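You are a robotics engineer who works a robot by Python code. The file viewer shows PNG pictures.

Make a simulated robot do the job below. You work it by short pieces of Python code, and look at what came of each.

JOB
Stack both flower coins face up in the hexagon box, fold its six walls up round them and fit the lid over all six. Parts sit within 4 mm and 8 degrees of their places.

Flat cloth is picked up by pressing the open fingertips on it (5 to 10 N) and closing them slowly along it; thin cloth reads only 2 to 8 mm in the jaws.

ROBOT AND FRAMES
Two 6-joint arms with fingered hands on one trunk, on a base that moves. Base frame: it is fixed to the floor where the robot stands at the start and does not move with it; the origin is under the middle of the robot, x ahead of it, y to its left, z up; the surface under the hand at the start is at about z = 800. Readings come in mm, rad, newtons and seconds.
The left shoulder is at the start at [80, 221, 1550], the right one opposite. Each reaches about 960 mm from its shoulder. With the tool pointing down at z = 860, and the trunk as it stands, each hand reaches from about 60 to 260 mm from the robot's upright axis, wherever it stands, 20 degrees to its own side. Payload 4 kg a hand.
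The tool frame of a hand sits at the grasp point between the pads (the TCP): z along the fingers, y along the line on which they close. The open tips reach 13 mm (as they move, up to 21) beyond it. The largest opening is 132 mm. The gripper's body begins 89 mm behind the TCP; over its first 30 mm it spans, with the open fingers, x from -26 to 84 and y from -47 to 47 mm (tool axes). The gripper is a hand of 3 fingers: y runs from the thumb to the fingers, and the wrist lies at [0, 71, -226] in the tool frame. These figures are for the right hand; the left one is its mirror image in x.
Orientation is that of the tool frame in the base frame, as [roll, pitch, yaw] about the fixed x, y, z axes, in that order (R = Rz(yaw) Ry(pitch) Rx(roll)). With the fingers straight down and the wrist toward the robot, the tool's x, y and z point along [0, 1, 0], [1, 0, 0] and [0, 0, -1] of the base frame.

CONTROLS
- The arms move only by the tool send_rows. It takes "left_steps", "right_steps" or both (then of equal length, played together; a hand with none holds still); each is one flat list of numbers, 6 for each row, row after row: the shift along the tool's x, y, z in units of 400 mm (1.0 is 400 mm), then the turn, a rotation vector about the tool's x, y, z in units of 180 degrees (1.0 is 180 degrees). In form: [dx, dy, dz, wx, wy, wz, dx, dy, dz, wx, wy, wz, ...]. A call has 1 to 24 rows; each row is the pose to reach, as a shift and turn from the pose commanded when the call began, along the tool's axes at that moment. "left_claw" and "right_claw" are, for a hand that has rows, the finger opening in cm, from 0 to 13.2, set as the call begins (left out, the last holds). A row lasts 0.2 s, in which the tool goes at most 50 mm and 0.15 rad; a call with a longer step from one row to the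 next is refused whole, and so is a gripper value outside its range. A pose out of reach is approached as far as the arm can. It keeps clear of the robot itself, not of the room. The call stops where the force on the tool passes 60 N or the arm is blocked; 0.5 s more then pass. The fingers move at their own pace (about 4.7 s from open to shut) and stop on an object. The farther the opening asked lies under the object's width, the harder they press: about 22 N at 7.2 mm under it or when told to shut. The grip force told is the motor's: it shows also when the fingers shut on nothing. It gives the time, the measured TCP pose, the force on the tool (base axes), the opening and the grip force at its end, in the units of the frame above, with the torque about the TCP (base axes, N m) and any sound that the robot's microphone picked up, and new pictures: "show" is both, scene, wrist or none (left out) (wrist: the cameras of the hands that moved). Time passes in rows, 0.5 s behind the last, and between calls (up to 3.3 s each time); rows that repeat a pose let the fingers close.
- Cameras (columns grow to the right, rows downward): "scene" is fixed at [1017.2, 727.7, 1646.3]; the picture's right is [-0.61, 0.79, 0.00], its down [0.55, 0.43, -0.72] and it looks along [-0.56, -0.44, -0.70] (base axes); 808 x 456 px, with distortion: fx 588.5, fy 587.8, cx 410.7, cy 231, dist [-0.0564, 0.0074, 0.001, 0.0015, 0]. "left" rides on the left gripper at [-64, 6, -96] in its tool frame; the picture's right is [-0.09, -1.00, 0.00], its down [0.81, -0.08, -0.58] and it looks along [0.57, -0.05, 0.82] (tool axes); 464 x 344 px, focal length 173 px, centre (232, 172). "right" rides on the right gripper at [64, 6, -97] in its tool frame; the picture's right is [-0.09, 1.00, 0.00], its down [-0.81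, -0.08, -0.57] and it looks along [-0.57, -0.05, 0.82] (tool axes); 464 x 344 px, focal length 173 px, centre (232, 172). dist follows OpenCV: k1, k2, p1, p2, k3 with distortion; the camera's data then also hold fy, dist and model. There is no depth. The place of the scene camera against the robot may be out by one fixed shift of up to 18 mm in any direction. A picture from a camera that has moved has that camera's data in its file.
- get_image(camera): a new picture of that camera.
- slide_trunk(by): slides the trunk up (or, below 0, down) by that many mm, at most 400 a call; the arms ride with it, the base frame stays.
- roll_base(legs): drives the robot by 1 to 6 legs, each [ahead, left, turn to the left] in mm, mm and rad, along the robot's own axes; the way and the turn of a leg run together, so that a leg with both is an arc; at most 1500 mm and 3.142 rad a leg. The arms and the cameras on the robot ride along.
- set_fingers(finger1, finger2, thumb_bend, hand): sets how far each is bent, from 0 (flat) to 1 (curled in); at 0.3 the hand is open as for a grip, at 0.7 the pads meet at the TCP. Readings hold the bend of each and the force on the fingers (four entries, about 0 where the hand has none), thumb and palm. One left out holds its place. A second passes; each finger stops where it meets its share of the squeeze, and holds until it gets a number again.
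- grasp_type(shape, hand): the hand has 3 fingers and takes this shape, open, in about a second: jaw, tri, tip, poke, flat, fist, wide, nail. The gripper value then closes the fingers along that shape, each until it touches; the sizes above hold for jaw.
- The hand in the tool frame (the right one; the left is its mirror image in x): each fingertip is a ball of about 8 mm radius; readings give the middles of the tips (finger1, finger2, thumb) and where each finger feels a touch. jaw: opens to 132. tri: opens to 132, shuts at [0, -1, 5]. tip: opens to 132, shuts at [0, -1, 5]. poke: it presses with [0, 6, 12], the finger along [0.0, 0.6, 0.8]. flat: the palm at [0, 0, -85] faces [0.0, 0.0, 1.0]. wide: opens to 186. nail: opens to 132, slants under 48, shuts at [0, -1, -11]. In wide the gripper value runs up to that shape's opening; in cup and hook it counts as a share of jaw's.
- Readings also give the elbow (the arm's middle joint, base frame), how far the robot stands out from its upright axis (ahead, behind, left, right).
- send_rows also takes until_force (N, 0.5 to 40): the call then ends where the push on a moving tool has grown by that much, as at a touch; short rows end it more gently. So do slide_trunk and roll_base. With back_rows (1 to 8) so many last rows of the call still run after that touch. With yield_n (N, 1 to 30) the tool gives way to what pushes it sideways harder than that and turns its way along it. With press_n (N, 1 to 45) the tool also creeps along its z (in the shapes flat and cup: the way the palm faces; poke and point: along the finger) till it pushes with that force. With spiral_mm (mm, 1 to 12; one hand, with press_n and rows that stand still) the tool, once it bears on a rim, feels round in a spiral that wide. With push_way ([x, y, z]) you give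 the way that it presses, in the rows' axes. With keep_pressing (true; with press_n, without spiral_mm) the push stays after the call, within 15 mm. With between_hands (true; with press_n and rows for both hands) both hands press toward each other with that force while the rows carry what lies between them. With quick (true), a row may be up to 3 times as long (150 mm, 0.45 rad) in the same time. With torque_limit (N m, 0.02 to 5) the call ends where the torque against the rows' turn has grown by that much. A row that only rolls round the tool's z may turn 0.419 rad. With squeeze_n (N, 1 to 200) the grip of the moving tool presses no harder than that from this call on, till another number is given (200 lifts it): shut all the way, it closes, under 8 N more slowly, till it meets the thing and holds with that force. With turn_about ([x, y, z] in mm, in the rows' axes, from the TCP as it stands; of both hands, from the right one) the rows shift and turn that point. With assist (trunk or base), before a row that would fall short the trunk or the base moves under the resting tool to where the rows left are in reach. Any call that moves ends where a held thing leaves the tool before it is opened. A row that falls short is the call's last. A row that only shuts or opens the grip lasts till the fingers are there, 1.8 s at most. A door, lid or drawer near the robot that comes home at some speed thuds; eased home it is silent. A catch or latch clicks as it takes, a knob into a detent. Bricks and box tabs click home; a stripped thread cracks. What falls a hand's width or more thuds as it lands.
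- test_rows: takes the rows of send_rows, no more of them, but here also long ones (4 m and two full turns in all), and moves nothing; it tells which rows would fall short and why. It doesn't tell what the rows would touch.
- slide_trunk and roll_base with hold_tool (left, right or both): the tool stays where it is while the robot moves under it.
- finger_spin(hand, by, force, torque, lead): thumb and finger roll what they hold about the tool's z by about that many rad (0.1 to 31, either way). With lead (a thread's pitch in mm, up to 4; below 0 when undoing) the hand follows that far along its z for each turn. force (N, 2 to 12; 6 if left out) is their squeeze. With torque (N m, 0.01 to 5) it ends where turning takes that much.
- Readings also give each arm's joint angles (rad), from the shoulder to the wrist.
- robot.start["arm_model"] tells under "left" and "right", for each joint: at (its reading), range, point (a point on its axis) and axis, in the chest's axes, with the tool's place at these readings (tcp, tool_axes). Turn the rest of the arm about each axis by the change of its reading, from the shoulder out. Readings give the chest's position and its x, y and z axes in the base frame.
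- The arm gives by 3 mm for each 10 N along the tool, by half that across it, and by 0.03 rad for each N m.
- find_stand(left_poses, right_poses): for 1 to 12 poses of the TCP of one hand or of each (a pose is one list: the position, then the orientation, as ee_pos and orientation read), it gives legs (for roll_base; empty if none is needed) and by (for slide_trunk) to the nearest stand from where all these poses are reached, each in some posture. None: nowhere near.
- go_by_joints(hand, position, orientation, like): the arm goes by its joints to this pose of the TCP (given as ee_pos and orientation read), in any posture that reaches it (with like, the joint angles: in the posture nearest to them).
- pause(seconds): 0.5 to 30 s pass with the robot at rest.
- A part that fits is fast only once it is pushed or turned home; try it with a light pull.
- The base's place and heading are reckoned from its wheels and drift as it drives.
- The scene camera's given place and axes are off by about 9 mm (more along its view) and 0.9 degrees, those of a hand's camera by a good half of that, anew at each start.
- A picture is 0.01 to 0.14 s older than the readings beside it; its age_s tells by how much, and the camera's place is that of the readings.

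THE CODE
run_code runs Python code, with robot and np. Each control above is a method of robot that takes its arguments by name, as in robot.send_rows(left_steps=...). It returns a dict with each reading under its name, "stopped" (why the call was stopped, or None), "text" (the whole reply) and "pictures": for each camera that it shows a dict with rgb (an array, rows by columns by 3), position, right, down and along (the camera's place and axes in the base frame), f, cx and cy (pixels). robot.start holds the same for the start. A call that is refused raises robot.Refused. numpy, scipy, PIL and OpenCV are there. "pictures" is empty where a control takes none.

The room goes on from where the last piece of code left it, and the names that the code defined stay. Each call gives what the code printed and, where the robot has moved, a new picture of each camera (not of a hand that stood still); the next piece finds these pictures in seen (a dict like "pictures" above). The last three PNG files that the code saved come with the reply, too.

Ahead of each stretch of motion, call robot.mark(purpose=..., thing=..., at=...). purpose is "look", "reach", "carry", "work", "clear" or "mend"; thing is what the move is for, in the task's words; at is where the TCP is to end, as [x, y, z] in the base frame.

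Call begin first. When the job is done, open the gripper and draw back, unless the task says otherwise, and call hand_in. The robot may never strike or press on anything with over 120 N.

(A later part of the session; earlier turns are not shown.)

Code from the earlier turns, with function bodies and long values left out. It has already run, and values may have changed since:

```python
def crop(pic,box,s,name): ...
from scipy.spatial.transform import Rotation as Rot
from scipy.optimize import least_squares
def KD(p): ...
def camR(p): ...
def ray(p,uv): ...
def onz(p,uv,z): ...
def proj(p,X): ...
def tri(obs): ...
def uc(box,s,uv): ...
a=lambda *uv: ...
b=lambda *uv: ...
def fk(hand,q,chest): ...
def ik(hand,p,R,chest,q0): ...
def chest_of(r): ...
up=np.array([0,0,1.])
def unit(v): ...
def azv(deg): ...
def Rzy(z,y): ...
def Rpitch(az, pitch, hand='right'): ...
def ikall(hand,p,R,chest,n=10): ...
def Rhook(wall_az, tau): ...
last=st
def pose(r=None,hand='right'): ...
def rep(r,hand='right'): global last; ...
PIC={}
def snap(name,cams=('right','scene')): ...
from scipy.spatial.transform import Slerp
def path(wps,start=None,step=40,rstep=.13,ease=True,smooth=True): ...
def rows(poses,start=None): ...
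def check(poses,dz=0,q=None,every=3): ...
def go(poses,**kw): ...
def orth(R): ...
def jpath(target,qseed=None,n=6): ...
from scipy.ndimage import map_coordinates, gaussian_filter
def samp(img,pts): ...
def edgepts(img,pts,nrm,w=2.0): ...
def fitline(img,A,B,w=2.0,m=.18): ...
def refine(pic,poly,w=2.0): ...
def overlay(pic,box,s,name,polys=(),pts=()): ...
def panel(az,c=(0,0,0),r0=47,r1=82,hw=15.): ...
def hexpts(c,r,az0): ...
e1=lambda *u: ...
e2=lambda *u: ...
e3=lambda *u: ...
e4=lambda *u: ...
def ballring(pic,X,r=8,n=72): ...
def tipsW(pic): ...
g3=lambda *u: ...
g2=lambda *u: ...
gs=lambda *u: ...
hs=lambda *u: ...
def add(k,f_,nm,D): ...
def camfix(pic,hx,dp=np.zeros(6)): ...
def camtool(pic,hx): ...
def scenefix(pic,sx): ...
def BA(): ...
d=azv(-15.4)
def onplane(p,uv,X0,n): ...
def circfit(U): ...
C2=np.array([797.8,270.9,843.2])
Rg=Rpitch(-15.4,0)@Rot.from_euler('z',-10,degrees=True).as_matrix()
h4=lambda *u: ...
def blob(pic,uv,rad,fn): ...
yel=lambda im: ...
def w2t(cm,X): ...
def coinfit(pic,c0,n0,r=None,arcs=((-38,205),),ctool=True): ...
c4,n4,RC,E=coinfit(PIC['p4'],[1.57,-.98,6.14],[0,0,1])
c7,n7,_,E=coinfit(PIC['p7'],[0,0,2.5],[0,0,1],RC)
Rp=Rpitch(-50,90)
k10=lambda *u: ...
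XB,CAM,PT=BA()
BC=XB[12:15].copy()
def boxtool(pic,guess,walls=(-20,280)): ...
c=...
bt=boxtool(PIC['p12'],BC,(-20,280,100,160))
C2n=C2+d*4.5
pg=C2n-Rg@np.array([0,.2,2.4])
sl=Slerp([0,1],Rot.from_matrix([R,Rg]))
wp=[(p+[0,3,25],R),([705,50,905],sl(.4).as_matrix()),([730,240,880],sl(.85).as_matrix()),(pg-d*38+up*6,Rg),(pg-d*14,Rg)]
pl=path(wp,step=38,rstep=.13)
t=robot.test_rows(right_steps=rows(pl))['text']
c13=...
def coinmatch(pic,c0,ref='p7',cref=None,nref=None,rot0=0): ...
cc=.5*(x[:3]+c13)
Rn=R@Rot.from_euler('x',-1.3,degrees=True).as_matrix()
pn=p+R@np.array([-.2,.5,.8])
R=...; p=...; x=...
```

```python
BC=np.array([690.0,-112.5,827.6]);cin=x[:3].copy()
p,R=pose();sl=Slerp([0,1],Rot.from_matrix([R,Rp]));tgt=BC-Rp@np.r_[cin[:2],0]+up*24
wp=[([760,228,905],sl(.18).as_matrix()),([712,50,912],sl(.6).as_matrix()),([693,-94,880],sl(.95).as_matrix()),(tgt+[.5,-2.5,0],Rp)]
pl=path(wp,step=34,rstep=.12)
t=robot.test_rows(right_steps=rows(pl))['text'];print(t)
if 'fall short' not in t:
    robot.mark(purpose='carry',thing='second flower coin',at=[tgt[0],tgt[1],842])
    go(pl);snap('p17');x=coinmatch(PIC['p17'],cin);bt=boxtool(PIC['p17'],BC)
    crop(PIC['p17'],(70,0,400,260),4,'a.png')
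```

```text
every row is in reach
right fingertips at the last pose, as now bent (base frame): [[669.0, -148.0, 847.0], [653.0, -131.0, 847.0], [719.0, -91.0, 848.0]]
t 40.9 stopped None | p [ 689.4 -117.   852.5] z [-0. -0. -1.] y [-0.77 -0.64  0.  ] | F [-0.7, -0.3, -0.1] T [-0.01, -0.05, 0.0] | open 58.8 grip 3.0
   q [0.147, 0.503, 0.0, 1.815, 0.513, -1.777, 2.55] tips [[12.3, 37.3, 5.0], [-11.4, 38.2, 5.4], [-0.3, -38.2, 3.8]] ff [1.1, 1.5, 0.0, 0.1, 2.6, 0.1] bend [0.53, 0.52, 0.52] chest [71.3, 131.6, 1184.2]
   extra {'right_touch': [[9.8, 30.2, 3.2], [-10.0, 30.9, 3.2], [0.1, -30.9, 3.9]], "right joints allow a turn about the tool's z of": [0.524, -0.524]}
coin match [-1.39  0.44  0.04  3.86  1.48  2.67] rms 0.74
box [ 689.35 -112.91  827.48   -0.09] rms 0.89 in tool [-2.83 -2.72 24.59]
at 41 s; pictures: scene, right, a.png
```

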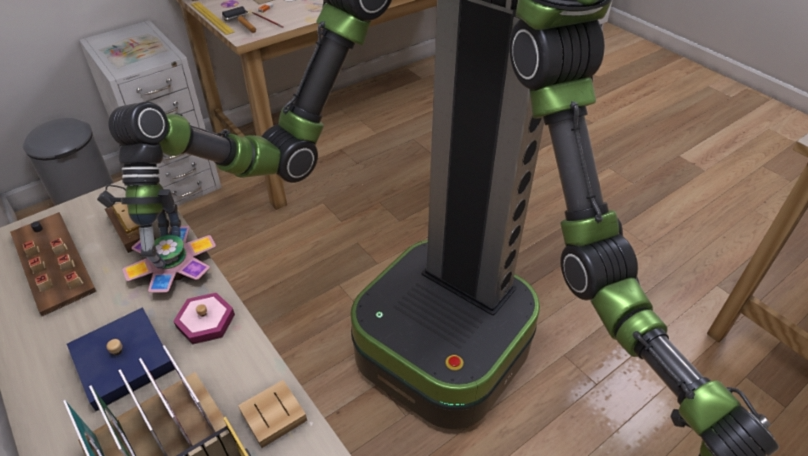

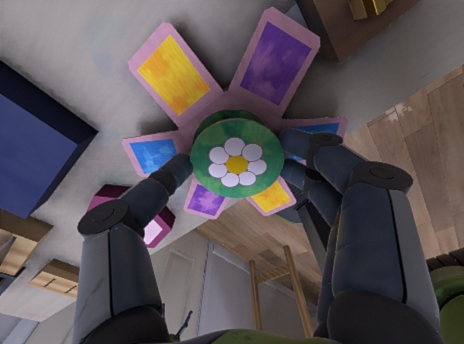

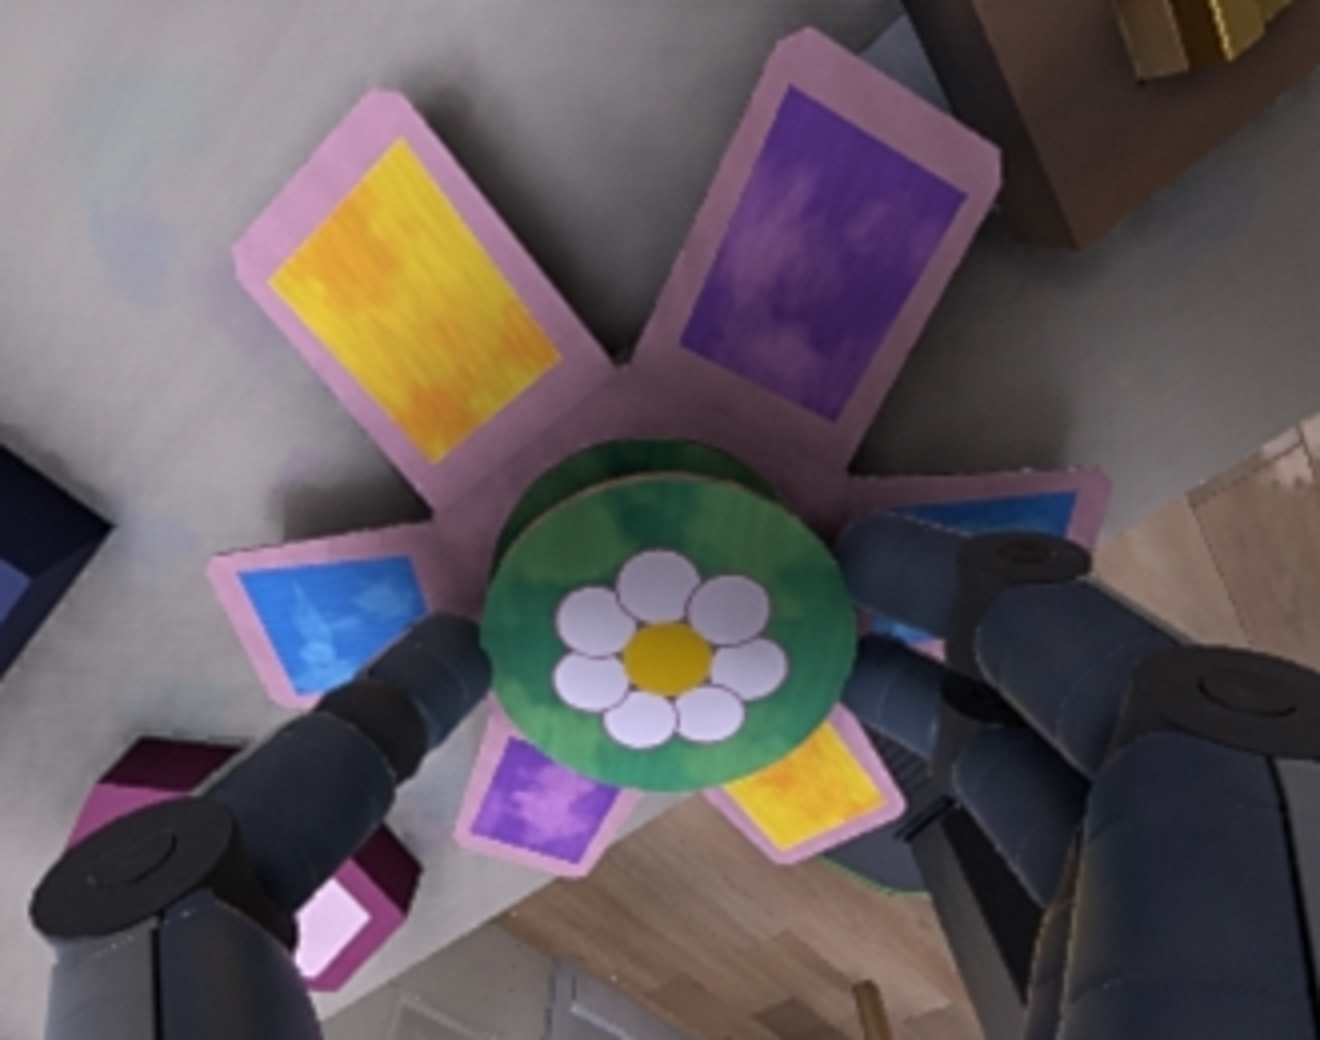

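```python
p,R=pose()
go([(p+R@np.array(v),R) for v in ([-.3,-1.7,3],[-.5,-2.9,7.5],[-.5,-3,10])]);snap('p18')
bt=boxtool(PIC['p18'],BC);print(blob(PIC['p16'],(236,164),16,yel),blob(PIC['p18'],(236,164),16,yel))
if np.linalg.norm(bt[:2]-[-2.3,.3])<1.3:
    robot.mark(purpose='clear',thing='second flower coin',at=list(pose()[0]))
    go([pose()],right_claw=7.2);snap('p19')
    bt=boxtool(PIC['p19'],BC,(-20,280,100,160))
    c,n,_,E=coinfit(PIC['p19'],bt-[0,0,4.4],[0,0,1],RC,arcs=((-38,322),))
    print('coin2 offset',onplane(camtool(PIC['p19'],XB[:6]),blob(PIC['p19'],proj(camtool(PIC['p19'],XB[:6]),c)[0],15,yel)-[0,.4],bt-[0,0,4.2],up)-bt,c-bt)
    crop(PIC['p19'],(70,0,400,260),4,'a.png')
```

```text
t 41.9 stopped None | p [ 691.6 -113.8  842.5] z [-0. -0. -1.] y [-0.77 -0.64  0.  ] | F [0.5, 0.4, 0.2] T [-0.01, -0.03, -0.03] | open 58.8 grip 3.0
   q [0.14, 0.492, 0.0, 1.799, 0.504, -1.752, 2.541] tips [[12.3, 37.3, 5.0], [-11.4, 38.2, 5.4], [-0.3, -38.2, 3.8]] ff [1.1, 1.5, 0.0, 0.1, 2.6, 0.0] bend [0.53, 0.52, 0.52] chest [71.3, 131.5, 1184.2]
   extra {'right_touch': [[8.2, 30.2, 2.5], [-9.9, 30.3, 3.7], [0.3, -31.1, 3.8]], "right joints allow a turn about the tool's z of": [0.524, -0.524]}
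box [ 688.83 -113.02  827.8    -0.  ] rms 0.94 in tool [-1.92  0.92 14.61]
[236.35 164.38] [236.4  164.22]
t 43.0 stopped None | p [ 691.7 -113.6  842.7] z [-0. -0. -1.] y [-0.77 -0.64  0.  ] | F [-0.9, 0.1, 0.2] T [-0.01, -0.02, 0.03] | open 70.7 grip 0.1
   q [0.14, 0.492, 0.0, 1.799, 0.506, -1.752, 2.541] tips [[12.1, 43.8, 4.9], [-11.9, 43.5, 4.7], [0.2, -44.7, 3.8]] ff [0.0, 0.0, 0.0, 0.0, 0.0, 0.0] bend [0.49, 0.49, 0.48] chest [71.3, 131.5, 1184.2]
   extra {'left_mean force': [0.25, -0.05, 0.13], 'right_mean force': [0.12, 0.09, 0.01], "right joints allow a turn about the tool's z of": [0.524, -0.524]}
box [ 688.9  -113.03  827.63   -0.05] rms 0.91 in tool [-1.77  1.   14.98]
c [0.16 1.19 9.91] n [-2.1 -1.3 57.2] r 31.64 rms 0.99 81
coin2 offset [ 0.83 -0.18 -4.2 ] [ 1.93  0.18 -5.07]
at 43 s; pictures: scene, right, a.png
```

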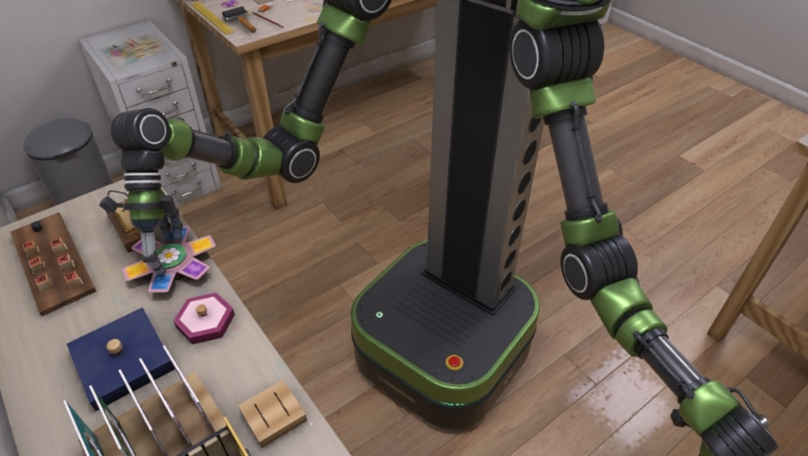

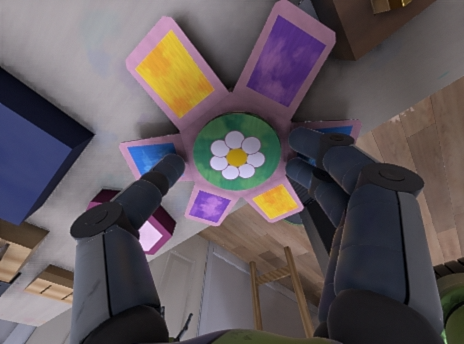

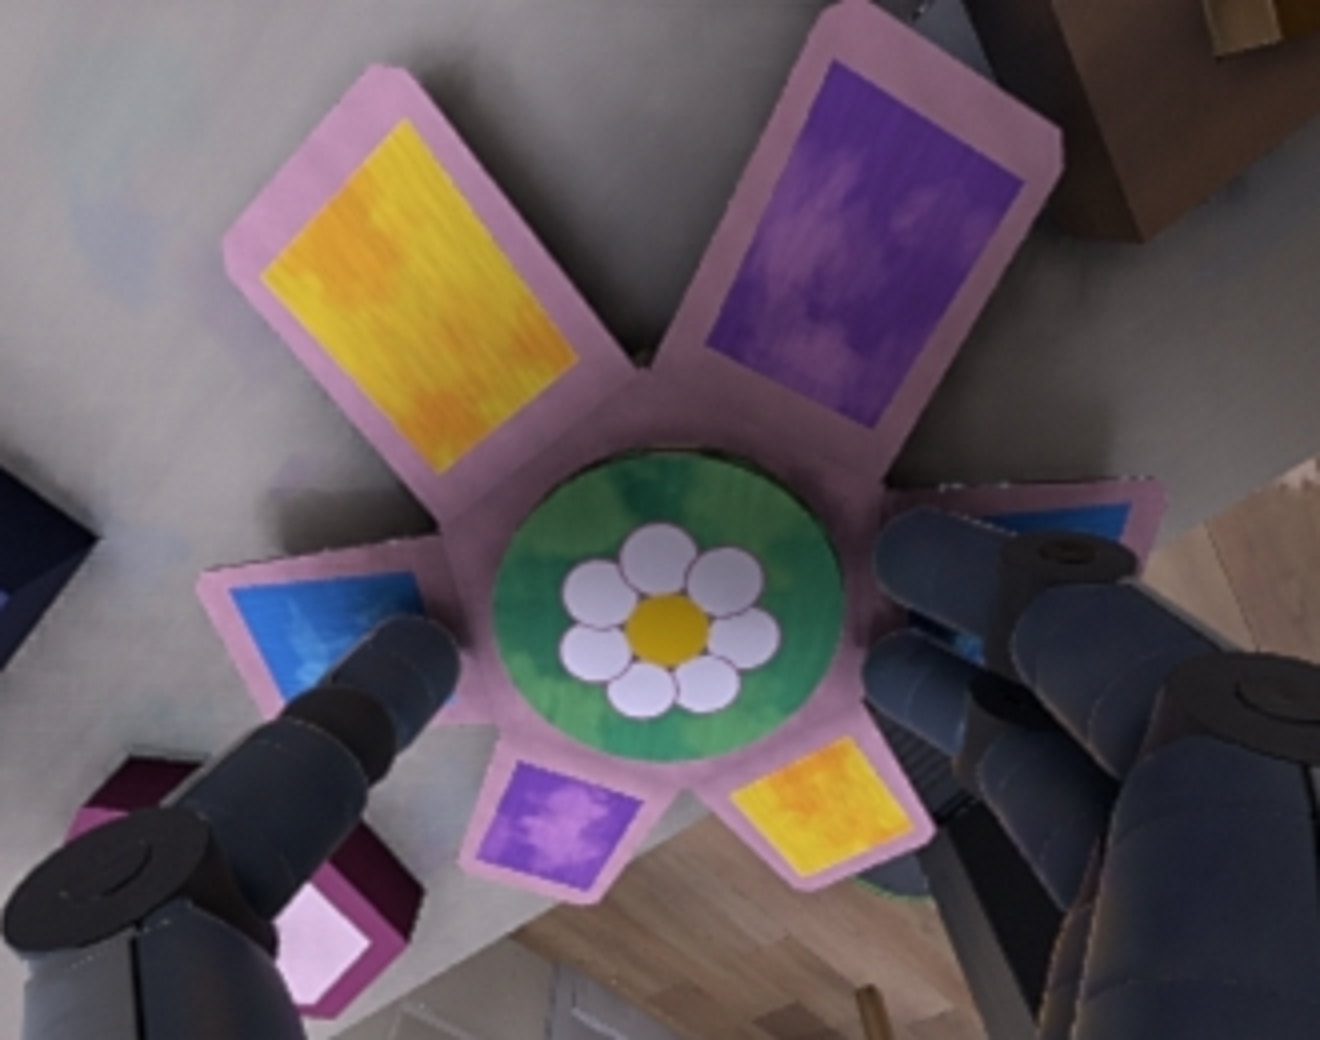

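```python
BC=np.array([689.4,-112.7,827.6]);cp,cR=chest_of(last)
for zc in (1400,1460,1520):
    ch=(np.array([cp[0],cp[1],zc]),cR)
    for tau in (15,35):
        print('chest',zc,'tau',tau)
        for w in (40,100,160,220,280,340):
            o=[]
            for r_,z_ in ((80,815),(45,872)):
                q,e=ik('right',np.r_[BC[:2],z_]+r_*azv(w),Rhook(w,tau),ch,[0,.4,0,1.2,0,-1.7,-np.radians(w-180)]);o+=[q,round(e,1)]
            print('  ',w,*o)
```

```text
chest 1400 tau 15
   40 [-0.04  0.67  0.    0.78  0.29 -1.12  2.4 ] 0.0 [-0.01  0.54  0.    1.17  0.28 -1.37  2.44] 0.0
   100 [-0.09  0.43  0.    1.19  0.44 -1.65  1.51] 0.0 [-0.03  0.44  0.    1.33  0.45 -1.82  1.52] 0.0
   160 [-0.01  0.22  0.    1.45  0.17 -2.01  0.42] 18.5 [ 0.    0.27  0.    1.51  0.16 -2.01  0.42] 44.3
   220 [ 0.13  0.31  0.    1.36 -0.34 -1.95 -0.92] 0.0 [ 0.09  0.35  0.    1.43 -0.34 -2.01 -0.92] 18.4
   280 [ 0.16  0.53  0.    1.03 -0.42 -1.42 -1.87] 0.0 [ 0.1   0.49  0.    1.26 -0.42 -1.61 -1.89] 0.0
   340 [ 0.07  0.74  0.    0.66 -0.14 -0.98 -2.81] 0.0 [ 0.05  0.57  0.    1.13 -0.13 -1.28 -2.84] 0.0
chest 1400 tau 35
   40 [-0.12  0.97  0.    0.21  0.07 -1.02  2.51] 22.3 [-0.09  0.81  0.    0.66  0.05 -1.4   2.52] 0.0
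   100 [-0.25  0.43  0.    1.15  0.09 -1.58  1.64] 0.0 [-0.18  0.42  0.    1.33  0.09 -1.75  1.59] 0.0
   160 [-0.08  0.05  0.    1.66  0.04 -1.8   0.43] 0.0 [-0.05  0.16  0.    1.71  0.04 -1.94  0.4 ] 0.0
   220 [ 0.27  0.17  0.    1.53 -0.07 -1.74 -0.98] 0.0 [ 0.21  0.23  0.    1.6  -0.07 -1.89 -0.93] 0.0
   280 [ 0.29  0.67  0.    0.75 -0.08 -1.38 -2.02] 0.0 [ 0.23  0.57  0.    1.08 -0.08 -1.62 -1.99] 0.0
   340 [ 0.1   0.98  0.    0.21 -0.03 -0.97 -2.87] 37.3 [ 0.09  1.04  0.    0.21 -0.02 -1.16 -2.88] 0.6
chest 1460 tau 15
   40 [-0.04  0.87  0.    0.21  0.39 -0.76  2.24] 2.1 [-0.01  0.56  0.    0.97  0.3  -1.2   2.38] 0.0
   100 [-0.09  0.46  0.    0.95  0.44 -1.47  1.43] 0.0 [-0.03  0.44  0.    1.16  0.43 -1.66  1.45] 0.0
   160 [-0.01  0.27  0.    1.24  0.16 -1.92  0.38] 0.0 [ 0.01  0.34  0.    1.29  0.15 -2.01  0.38] 9.6
   220 [ 0.13  0.33  0.    1.16 -0.33 -1.78 -0.85] 0.0 [ 0.08  0.38  0.    1.25 -0.32 -1.93 -0.85] 0.0
   280 [ 0.16  0.59  0.    0.75 -0.44 -1.21 -1.77] 0.0 [ 0.1   0.49  0.    1.08 -0.42 -1.45 -1.82] 0.0
   340 [ 0.07  0.87  0.    0.21 -0.19 -0.64 -2.73] 10.2 [ 0.05  0.58  0.    0.92 -0.14 -1.09 -2.81] 0.0
chest 1460 tau 35
   40 [-0.11  0.89  0.    0.21  0.09 -0.87  2.48] 43.3 [-0.09  0.95  0.    0.21  0.06 -1.06  2.5 ] 6.6
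   100 [-0.25  0.47  0.    0.91  0.09 -1.37  1.62] 0.0 [-0.18  0.42  0.    1.15  0.09 -1.57  1.57] 0.0
   160 [-0.08  0.06  0.    1.48  0.04 -1.62  0.43] 0.0 [-0.05  0.14  0.    1.55  0.03 -1.77  0.4 ] 0.0
   220 [ 0.27  0.18  0.    1.33 -0.07 -1.56 -0.97] 0.0 [ 0.21  0.22  0.    1.44 -0.07 -1.72 -0.91] 0.0
   280 [ 0.29  0.85  0.    0.21 -0.1  -1.01 -1.98] 4.6 [ 0.23  0.6   0.    0.86 -0.08 -1.43 -1.97] 0.0
   340 [ 0.1   0.9   0.    0.21 -0.04 -0.82 -2.86] 57.8 [ 0.09  0.96  0.    0.21 -0.03 -1.02 -2.87] 18.5
chest 1520 tau 15
   40 [-0.04  0.78  0.    0.21  0.47 -0.6   2.14] 29.1 [-0.01  0.63  0.    0.66  0.33 -0.97  2.3 ] 0.0
   100 [-0.09  0.58  0.    0.56  0.46 -1.22  1.31] 0.0 [-0.03  0.48  0.    0.91  0.43 -1.47  1.36] 0.0
   160 [-0.01  0.33  0.    0.98  0.15 -1.72  0.35] 0.0 [ 0.02  0.38  0.    1.07  0.14 -1.86  0.34] 0.0
   220 [ 0.13  0.39  0.    0.88 -0.32 -1.58 -0.78] 0.0 [ 0.08  0.41  0.    1.03 -0.31 -1.75 -0.79] 0.0
   280 [ 0.16  0.77  0.    0.21 -0.54 -0.88 -1.57] 8.5 [ 0.1   0.54  0.    0.81 -0.44 -1.26 -1.73] 0.0
   340 [ 0.07  0.79  0.    0.21 -0.25 -0.48 -2.67] 37.3 [ 0.05  0.68  0.    0.58 -0.16 -0.84 -2.77] 0.0
chest 1520 tau 35
   40 [-0.11  0.81  0.    0.21  0.12 -0.72  2.43] 68.0 [-0.08  0.87  0.    0.21  0.08 -0.91  2.46] 28.0
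   100 [-0.25  0.63  0.    0.43  0.1  -1.06  1.59] 0.0 [-0.18  0.47  0.    0.9   0.09 -1.37  1.56] 0.0
   160 [-0.08  0.1   0.    1.25  0.04 -1.43  0.42] 0.0 [-0.05  0.15  0.    1.36  0.03 -1.59  0.39] 0.0
   220 [ 0.27  0.23  0.    1.09 -0.07 -1.37 -0.95] 0.0 [ 0.21  0.24  0.    1.24 -0.07 -1.54 -0.9 ] 0.0
   280 [ 0.28  0.77  0.    0.21 -0.14 -0.85 -1.92] 30.4 [ 0.23  0.74  0.    0.41 -0.09 -1.12 -1.94] 0.0
   340 [ 0.1   0.82  0.    0.21 -0.06 -0.67 -2.83] 82.0 [ 0.09  0.88  0.    0.21 -0.04 -0.87 -2.85] 39.5
at 43 s; pictures: none, as the robot has not moved
```

```python
robot.mark(purpose='clear',thing='second flower coin',at=[692,-114,893])
rep(robot.slide_trunk(by=50))
robot.mark(purpose='reach',thing='box wall',at=[692,-114,893])
rep(robot.slide_trunk(by=170,hold_tool='right'));snap('p20')
r=rep(robot.grasp_type(shape='poke',hand='right'));snap('p21')
crop(PIC['p21'],(0,0,464,344),3,'a.png');crop(PIC['p21_s'],(60,130,240,310),6,'b.png')
```

```text
t 44.2 stopped None | p [ 690.9 -114.3  891.3] z [-0. -0. -1.] y [-0.77 -0.64  0.  ] | F [0.0, 0.3, -0.2] T [0.02, 0.05, 0.0] | open 70.8 grip 0.1
   q [0.138, 0.49, 0.0, 1.799, 0.504, -1.751, 2.541] tips [[12.1, 43.8, 4.9], [-11.9, 43.5, 4.7], [0.2, -44.7, 3.8]] ff [0.0, 0.0, 0.1, 0.1, 0.1, 0.0] bend [0.48, 0.49, 0.48] chest [71.7, 132.2, 1234.8]
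t 47.3 stopped None | p [ 690.9 -114.   891.3] z [-0. -0. -1.] y [-0.77 -0.64  0.01] | F [-0.4, -0.3, 0.4] T [0.04, -0.01, 0.01] | open 70.8 grip 0.0
   q [0.138, 0.319, 0.0, 1.532, 0.506, -1.367, 2.332] tips [[12.1, 43.8, 4.9], [-11.9, 43.5, 4.7], [0.2, -44.7, 3.8]] ff [0.0, 0.1, 0.0, 0.0, 0.0, 0.0] bend [0.48, 0.49, 0.48] chest [70.5, 131.6, 1405.4]
t 48.9 stopped None | p [ 690.9 -114.1  891.8] z [-0. -0. -1.] y [-0.77 -0.64  0.01] | F [0.7, -0.2, 0.3] T [0.01, 0.0, -0.02] | open 0.4 grip 0.0
   q [0.138, 0.319, 0.0, 1.534, 0.506, -1.368, 2.332] tips [[11.9, 13.4, -21.2], [-12.0, 13.0, -20.7], [-1.1, 25.5, -13.4]] ff [0.0, 0.1, 0.0, 0.1, 0.1, 0.0] bend [0.75, 0.74, 0.76] chest [70.6, 131.6, 1405.3]
at 49 s; pictures: scene, right, left, a.png, b.png
```

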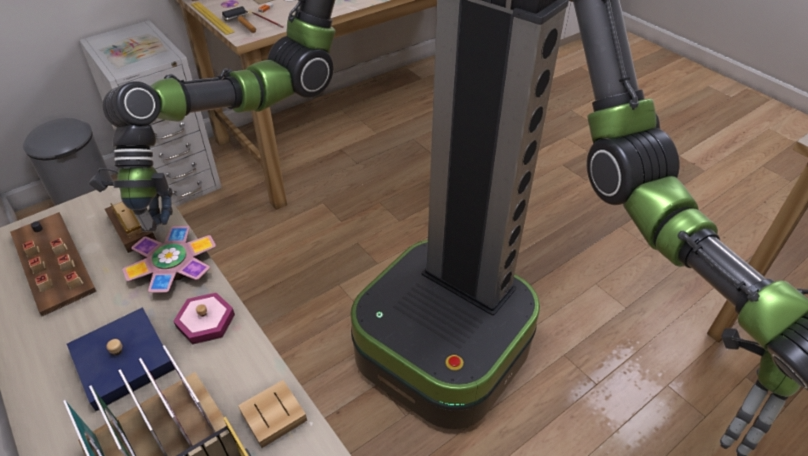

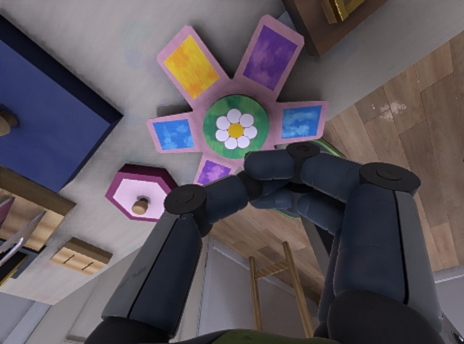

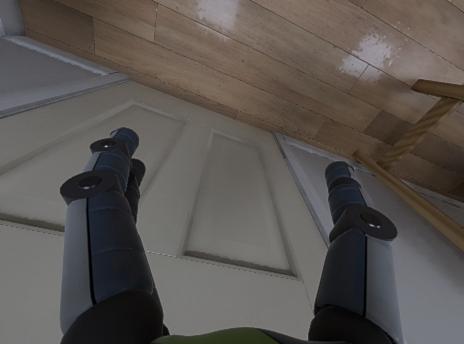

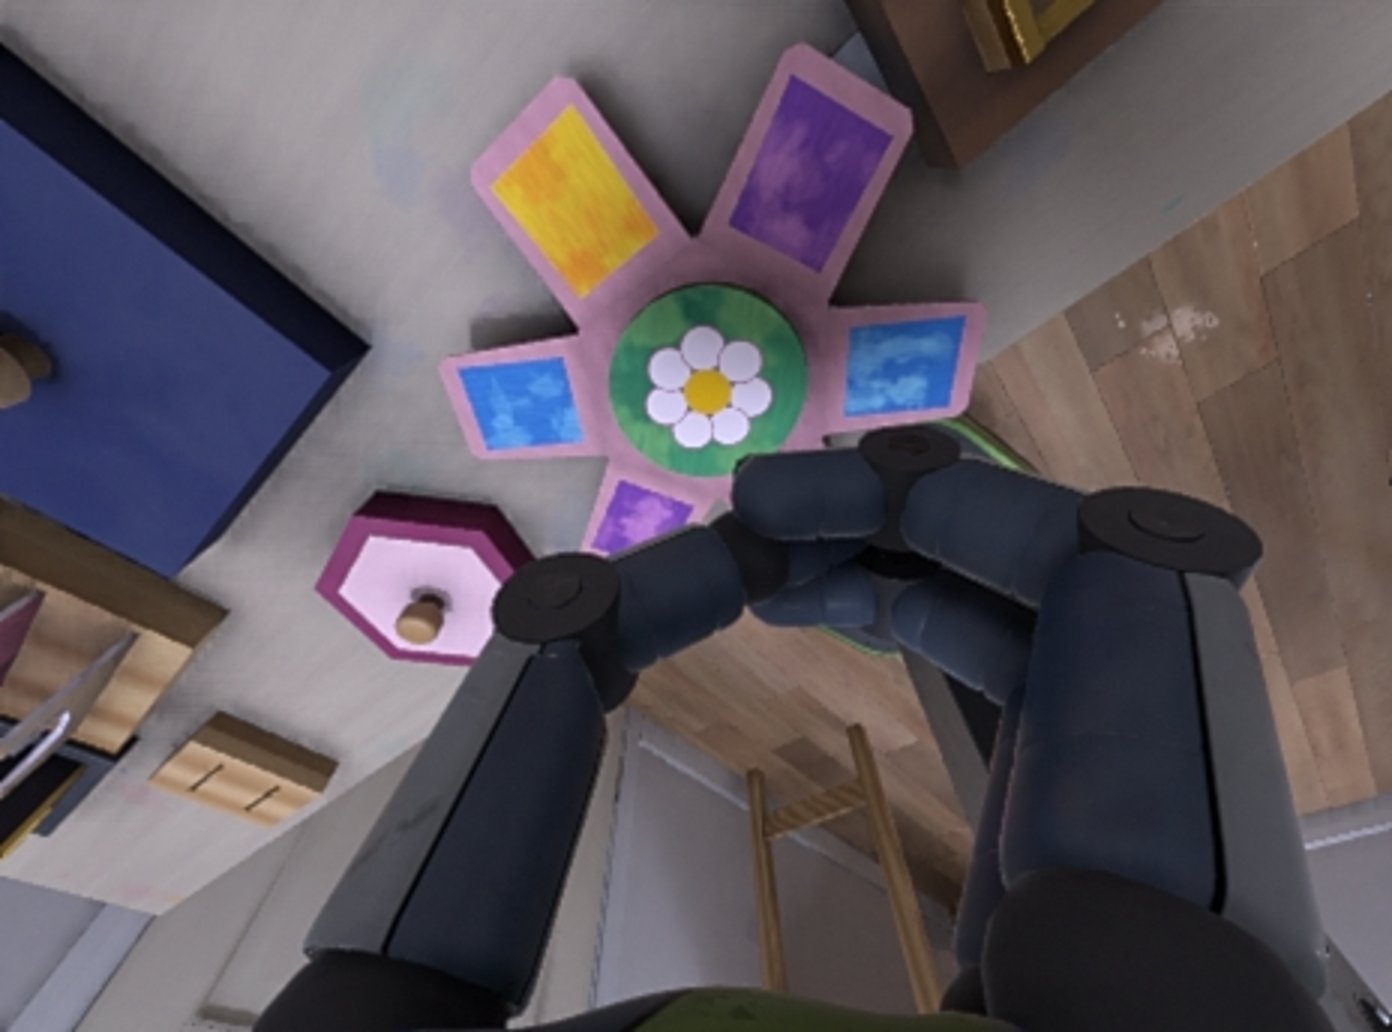

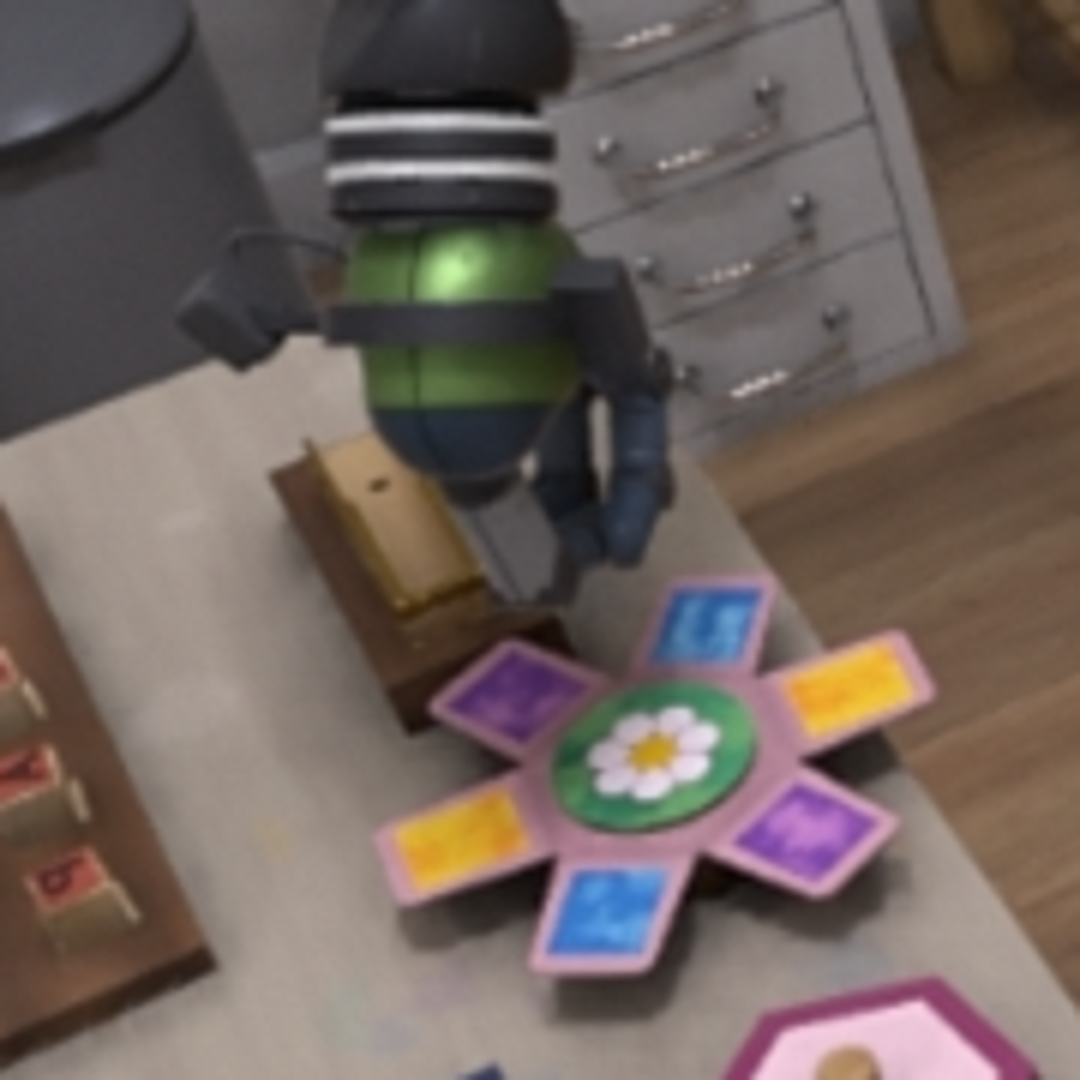

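```python
print(r['text'][-900:])
r=rep(robot.pause(seconds=0.5));snap('p22')
crop(PIC['p22'],(0,0,464,344),3,'a.png')
```

```text
ips: [[-11.9, 74.2, 4.9], [11.7, 73.9, 5.3], [-0.7, -74.8, 3.7]]
left_joint angles: [1.04, 0.571, 0.0, 1.079, -0.644, -1.967, -1.199]
left_elbow: [269.3, 553.2, 1109.3]
right_ee_pos: [690.9, -114.1, 891.8]
right_orientation: [3.136, 0.001, -0.878]
right_ft_force: [0.7, -0.2, 0.3]
right_torque: [0.01, 0.0, -0.02]
right_opening: 0.4
right_gripper_force: 0.0
right_shape: poke
right_bend: [0.75, 0.74, 0.76]
right_finger forces: [0.0, 0.1, 0.0, 0.1, 0.1, 0.0]
right_fingertips: [[11.9, 13.4, -21.2], [-12.0, 13.0, -20.7], [-1.1, 25.5, -13.4]]
right_joint angles: [0.138, 0.319, 0.0, 1.534, 0.506, -1.368, 2.332]
right_elbow: [298.8, -108.7, 1057.9]
trunk travel left (down, up): [-658.0, 182.0]
robot x, y, heading: [68.5, 131.5, -0.002]
stands out: [684.0, 290.0, 772.0, 346.0]
chest position: [70.6, 131.6, 1405.3]
chest axes: [[1.0, -0.0028, -0.0024], [0.0028, 1.0, -0.0012], [0.0024, 0.0012, 1.0]]
t 49.4 stopped None | p [ 690.9 -114.1  891.8] z [-0. -0. -1.] y [-0.77 -0.64  0.  ] | F [-0.6, 0.3, -0.1] T [0.0, -0.01, -0.03] | open 0.4 grip 0.2
   q [0.138, 0.319, 0.0, 1.534, 0.506, -1.368, 2.332] tips [[12.3, 14.1, -22.7], [-11.9, 14.6, -22.7], [-0.9, 25.9, -15.8]] ff [0.0, 0.0, 0.0, 0.0, 0.0, 0.0] bend [0.75, 0.74, 0.82] chest [70.6, 131.6, 1405.3]
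   extra {'left_mean force': [-0.08, 0.22, 0.14], 'right_mean force': [0.0, -0.31, 0.14]}
at 49 s; pictures: scene, a.png
```

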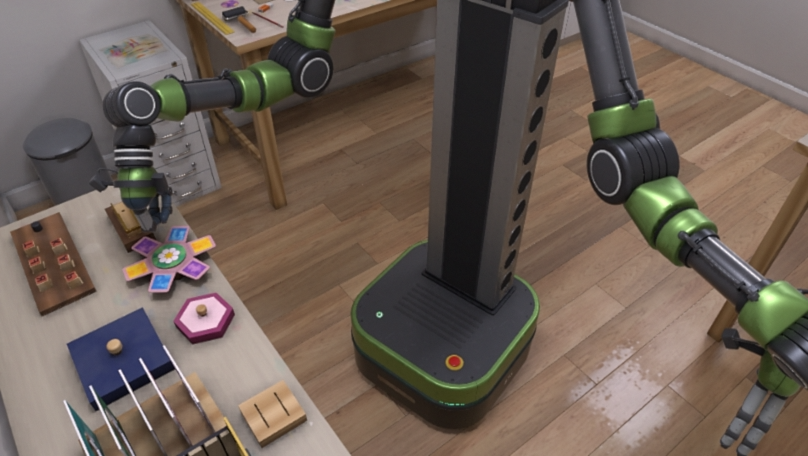

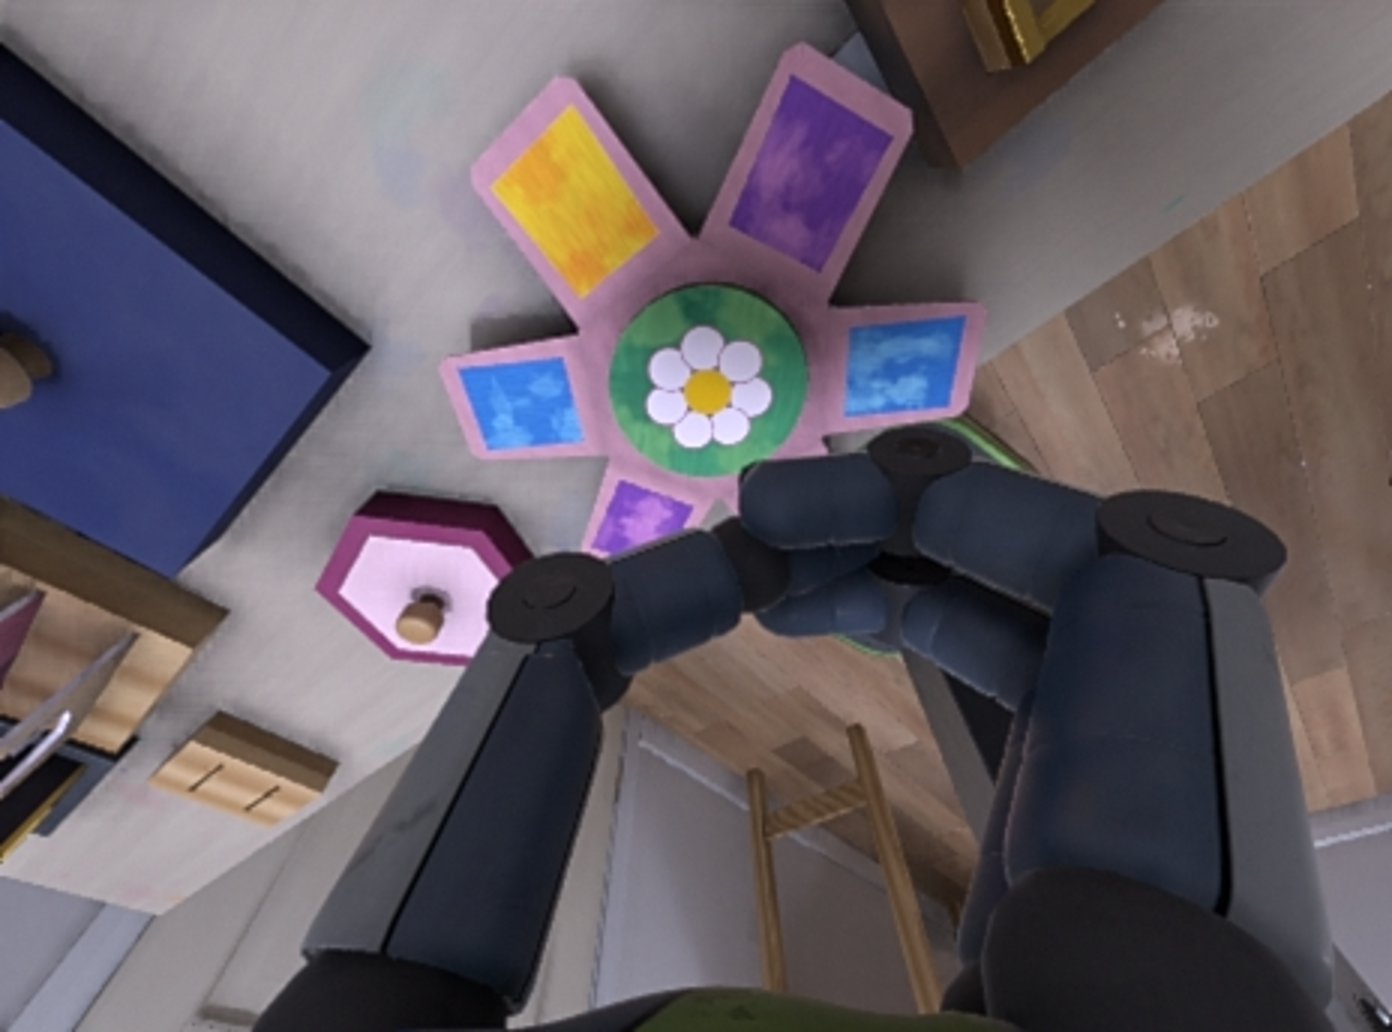

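```python
Rh=Rhook(40,15);b0=BC+76*azv(-20)+32*azv(40);b0[2]=875
pl=path([(b0,Rh)],step=30,rstep=.1);check(pl)
robot.mark(purpose='reach',thing='box wall',at=list(b0))
go(pl,right_claw=13.2,squeeze_n=200);snap('p23')
crop(PIC['p23'],(0,0,464,344),3,'a.png')
```

```text
0 [ 702.7 -114.6  889.7] [ 0.12  0.37  0.    1.45  0.48 -1.36  2.33] 0.0
3 [ 773.53 -117.62  877.1 ] [ 0.06  0.71  0.    0.88  0.33 -1.25  2.33] 0.0
4 [ 785.33 -118.12  875.  ] [ 0.05  0.79  0.    0.72  0.31 -1.2   2.32] 0.0
t 51.1 stopped None | p [ 788.5 -120.   876.7] z [-0.2  -0.17 -0.97] y [-0.74 -0.62  0.26] | F [-1.5, -0.4, -0.3] T [0.02, 0.02, 0.01] | open 0.4 grip 0.0
   q [0.054, 0.785, 0.0, 0.745, 0.314, -1.223, 2.323] tips [[12.5, 15.6, -24.0], [-12.2, 15.7, -23.7], [-0.7, 26.5, -18.0]] ff [0.0, 0.0, 0.1, 0.1, 0.0, 0.1] bend [0.75, 0.74, 0.84] chest [71.4, 131.4, 1403.9]
   extra {"right joints allow a turn about the tool's z of": [0.524, -0.349]}
at 51 s; pictures: scene, right, a.png
```

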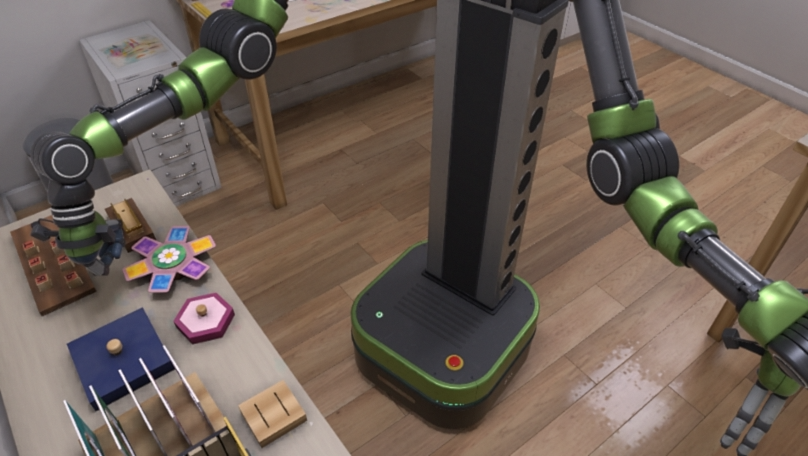

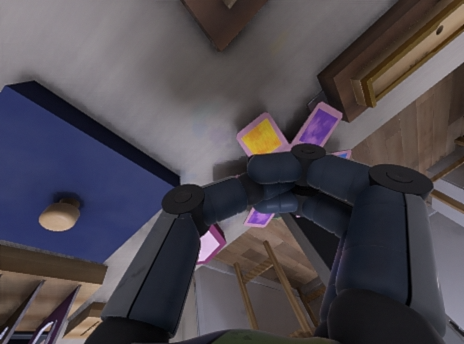

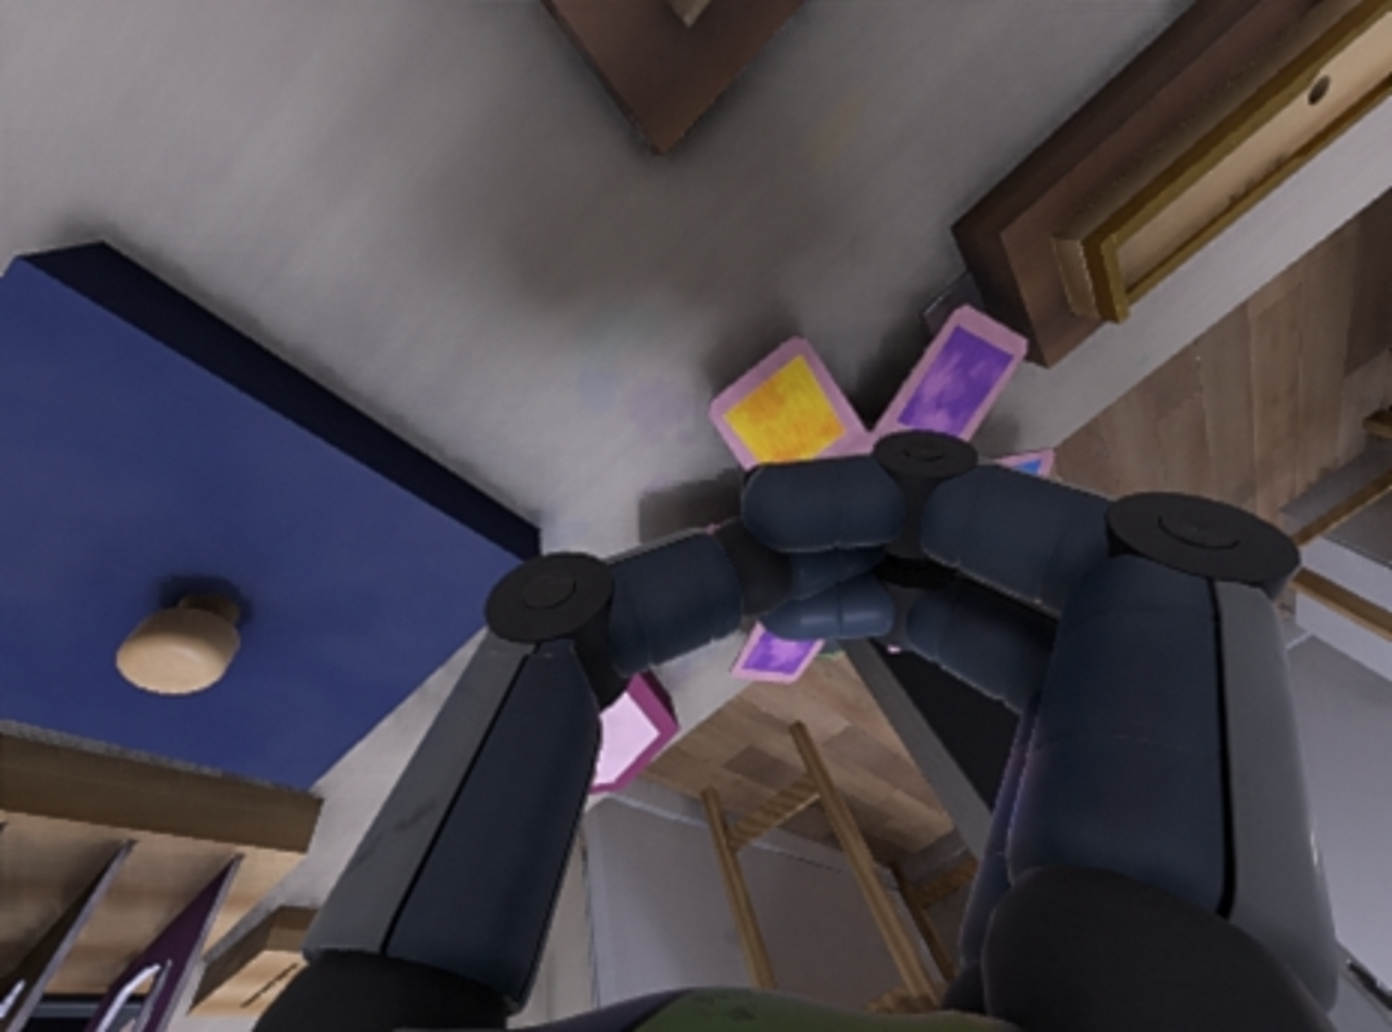

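```python
r=rep(robot.set_fingers(thumb_bend=0.7,hand='right'));snap('p24');print(r['right_shape'])
crop(PIC['p24'],(0,0,464,344),3,'a.png');crop(PIC['p24_s'],(30,170,230,320),6,'b.png')
```

```text
t 52.1 stopped None | p [ 788.7 -118.7  876.3] z [-0.2  -0.17 -0.97] y [-0.74 -0.62  0.26] | F [0.3, 0.0, 0.3] T [-0.03, 0.02, 0.04] | open 2.1 grip 0.1
   q [0.056, 0.784, 0.0, 0.747, 0.314, -1.222, 2.323] tips [[12.1, 14.4, -25.2], [-12.7, 15.0, -25.1], [-0.6, 26.2, -19.2]] ff [0.0, 0.0, 0.1, 0.0, 0.0, 0.0] bend [0.76, 0.75, 0.88] chest [71.7, 131.5, 1403.9]
   extra {'left_mean force': [0.19, 0.28, -0.11], 'right_mean force': [-0.31, -0.26, -0.06]}
fingers
at 52 s; pictures: scene, a.png, b.png
```

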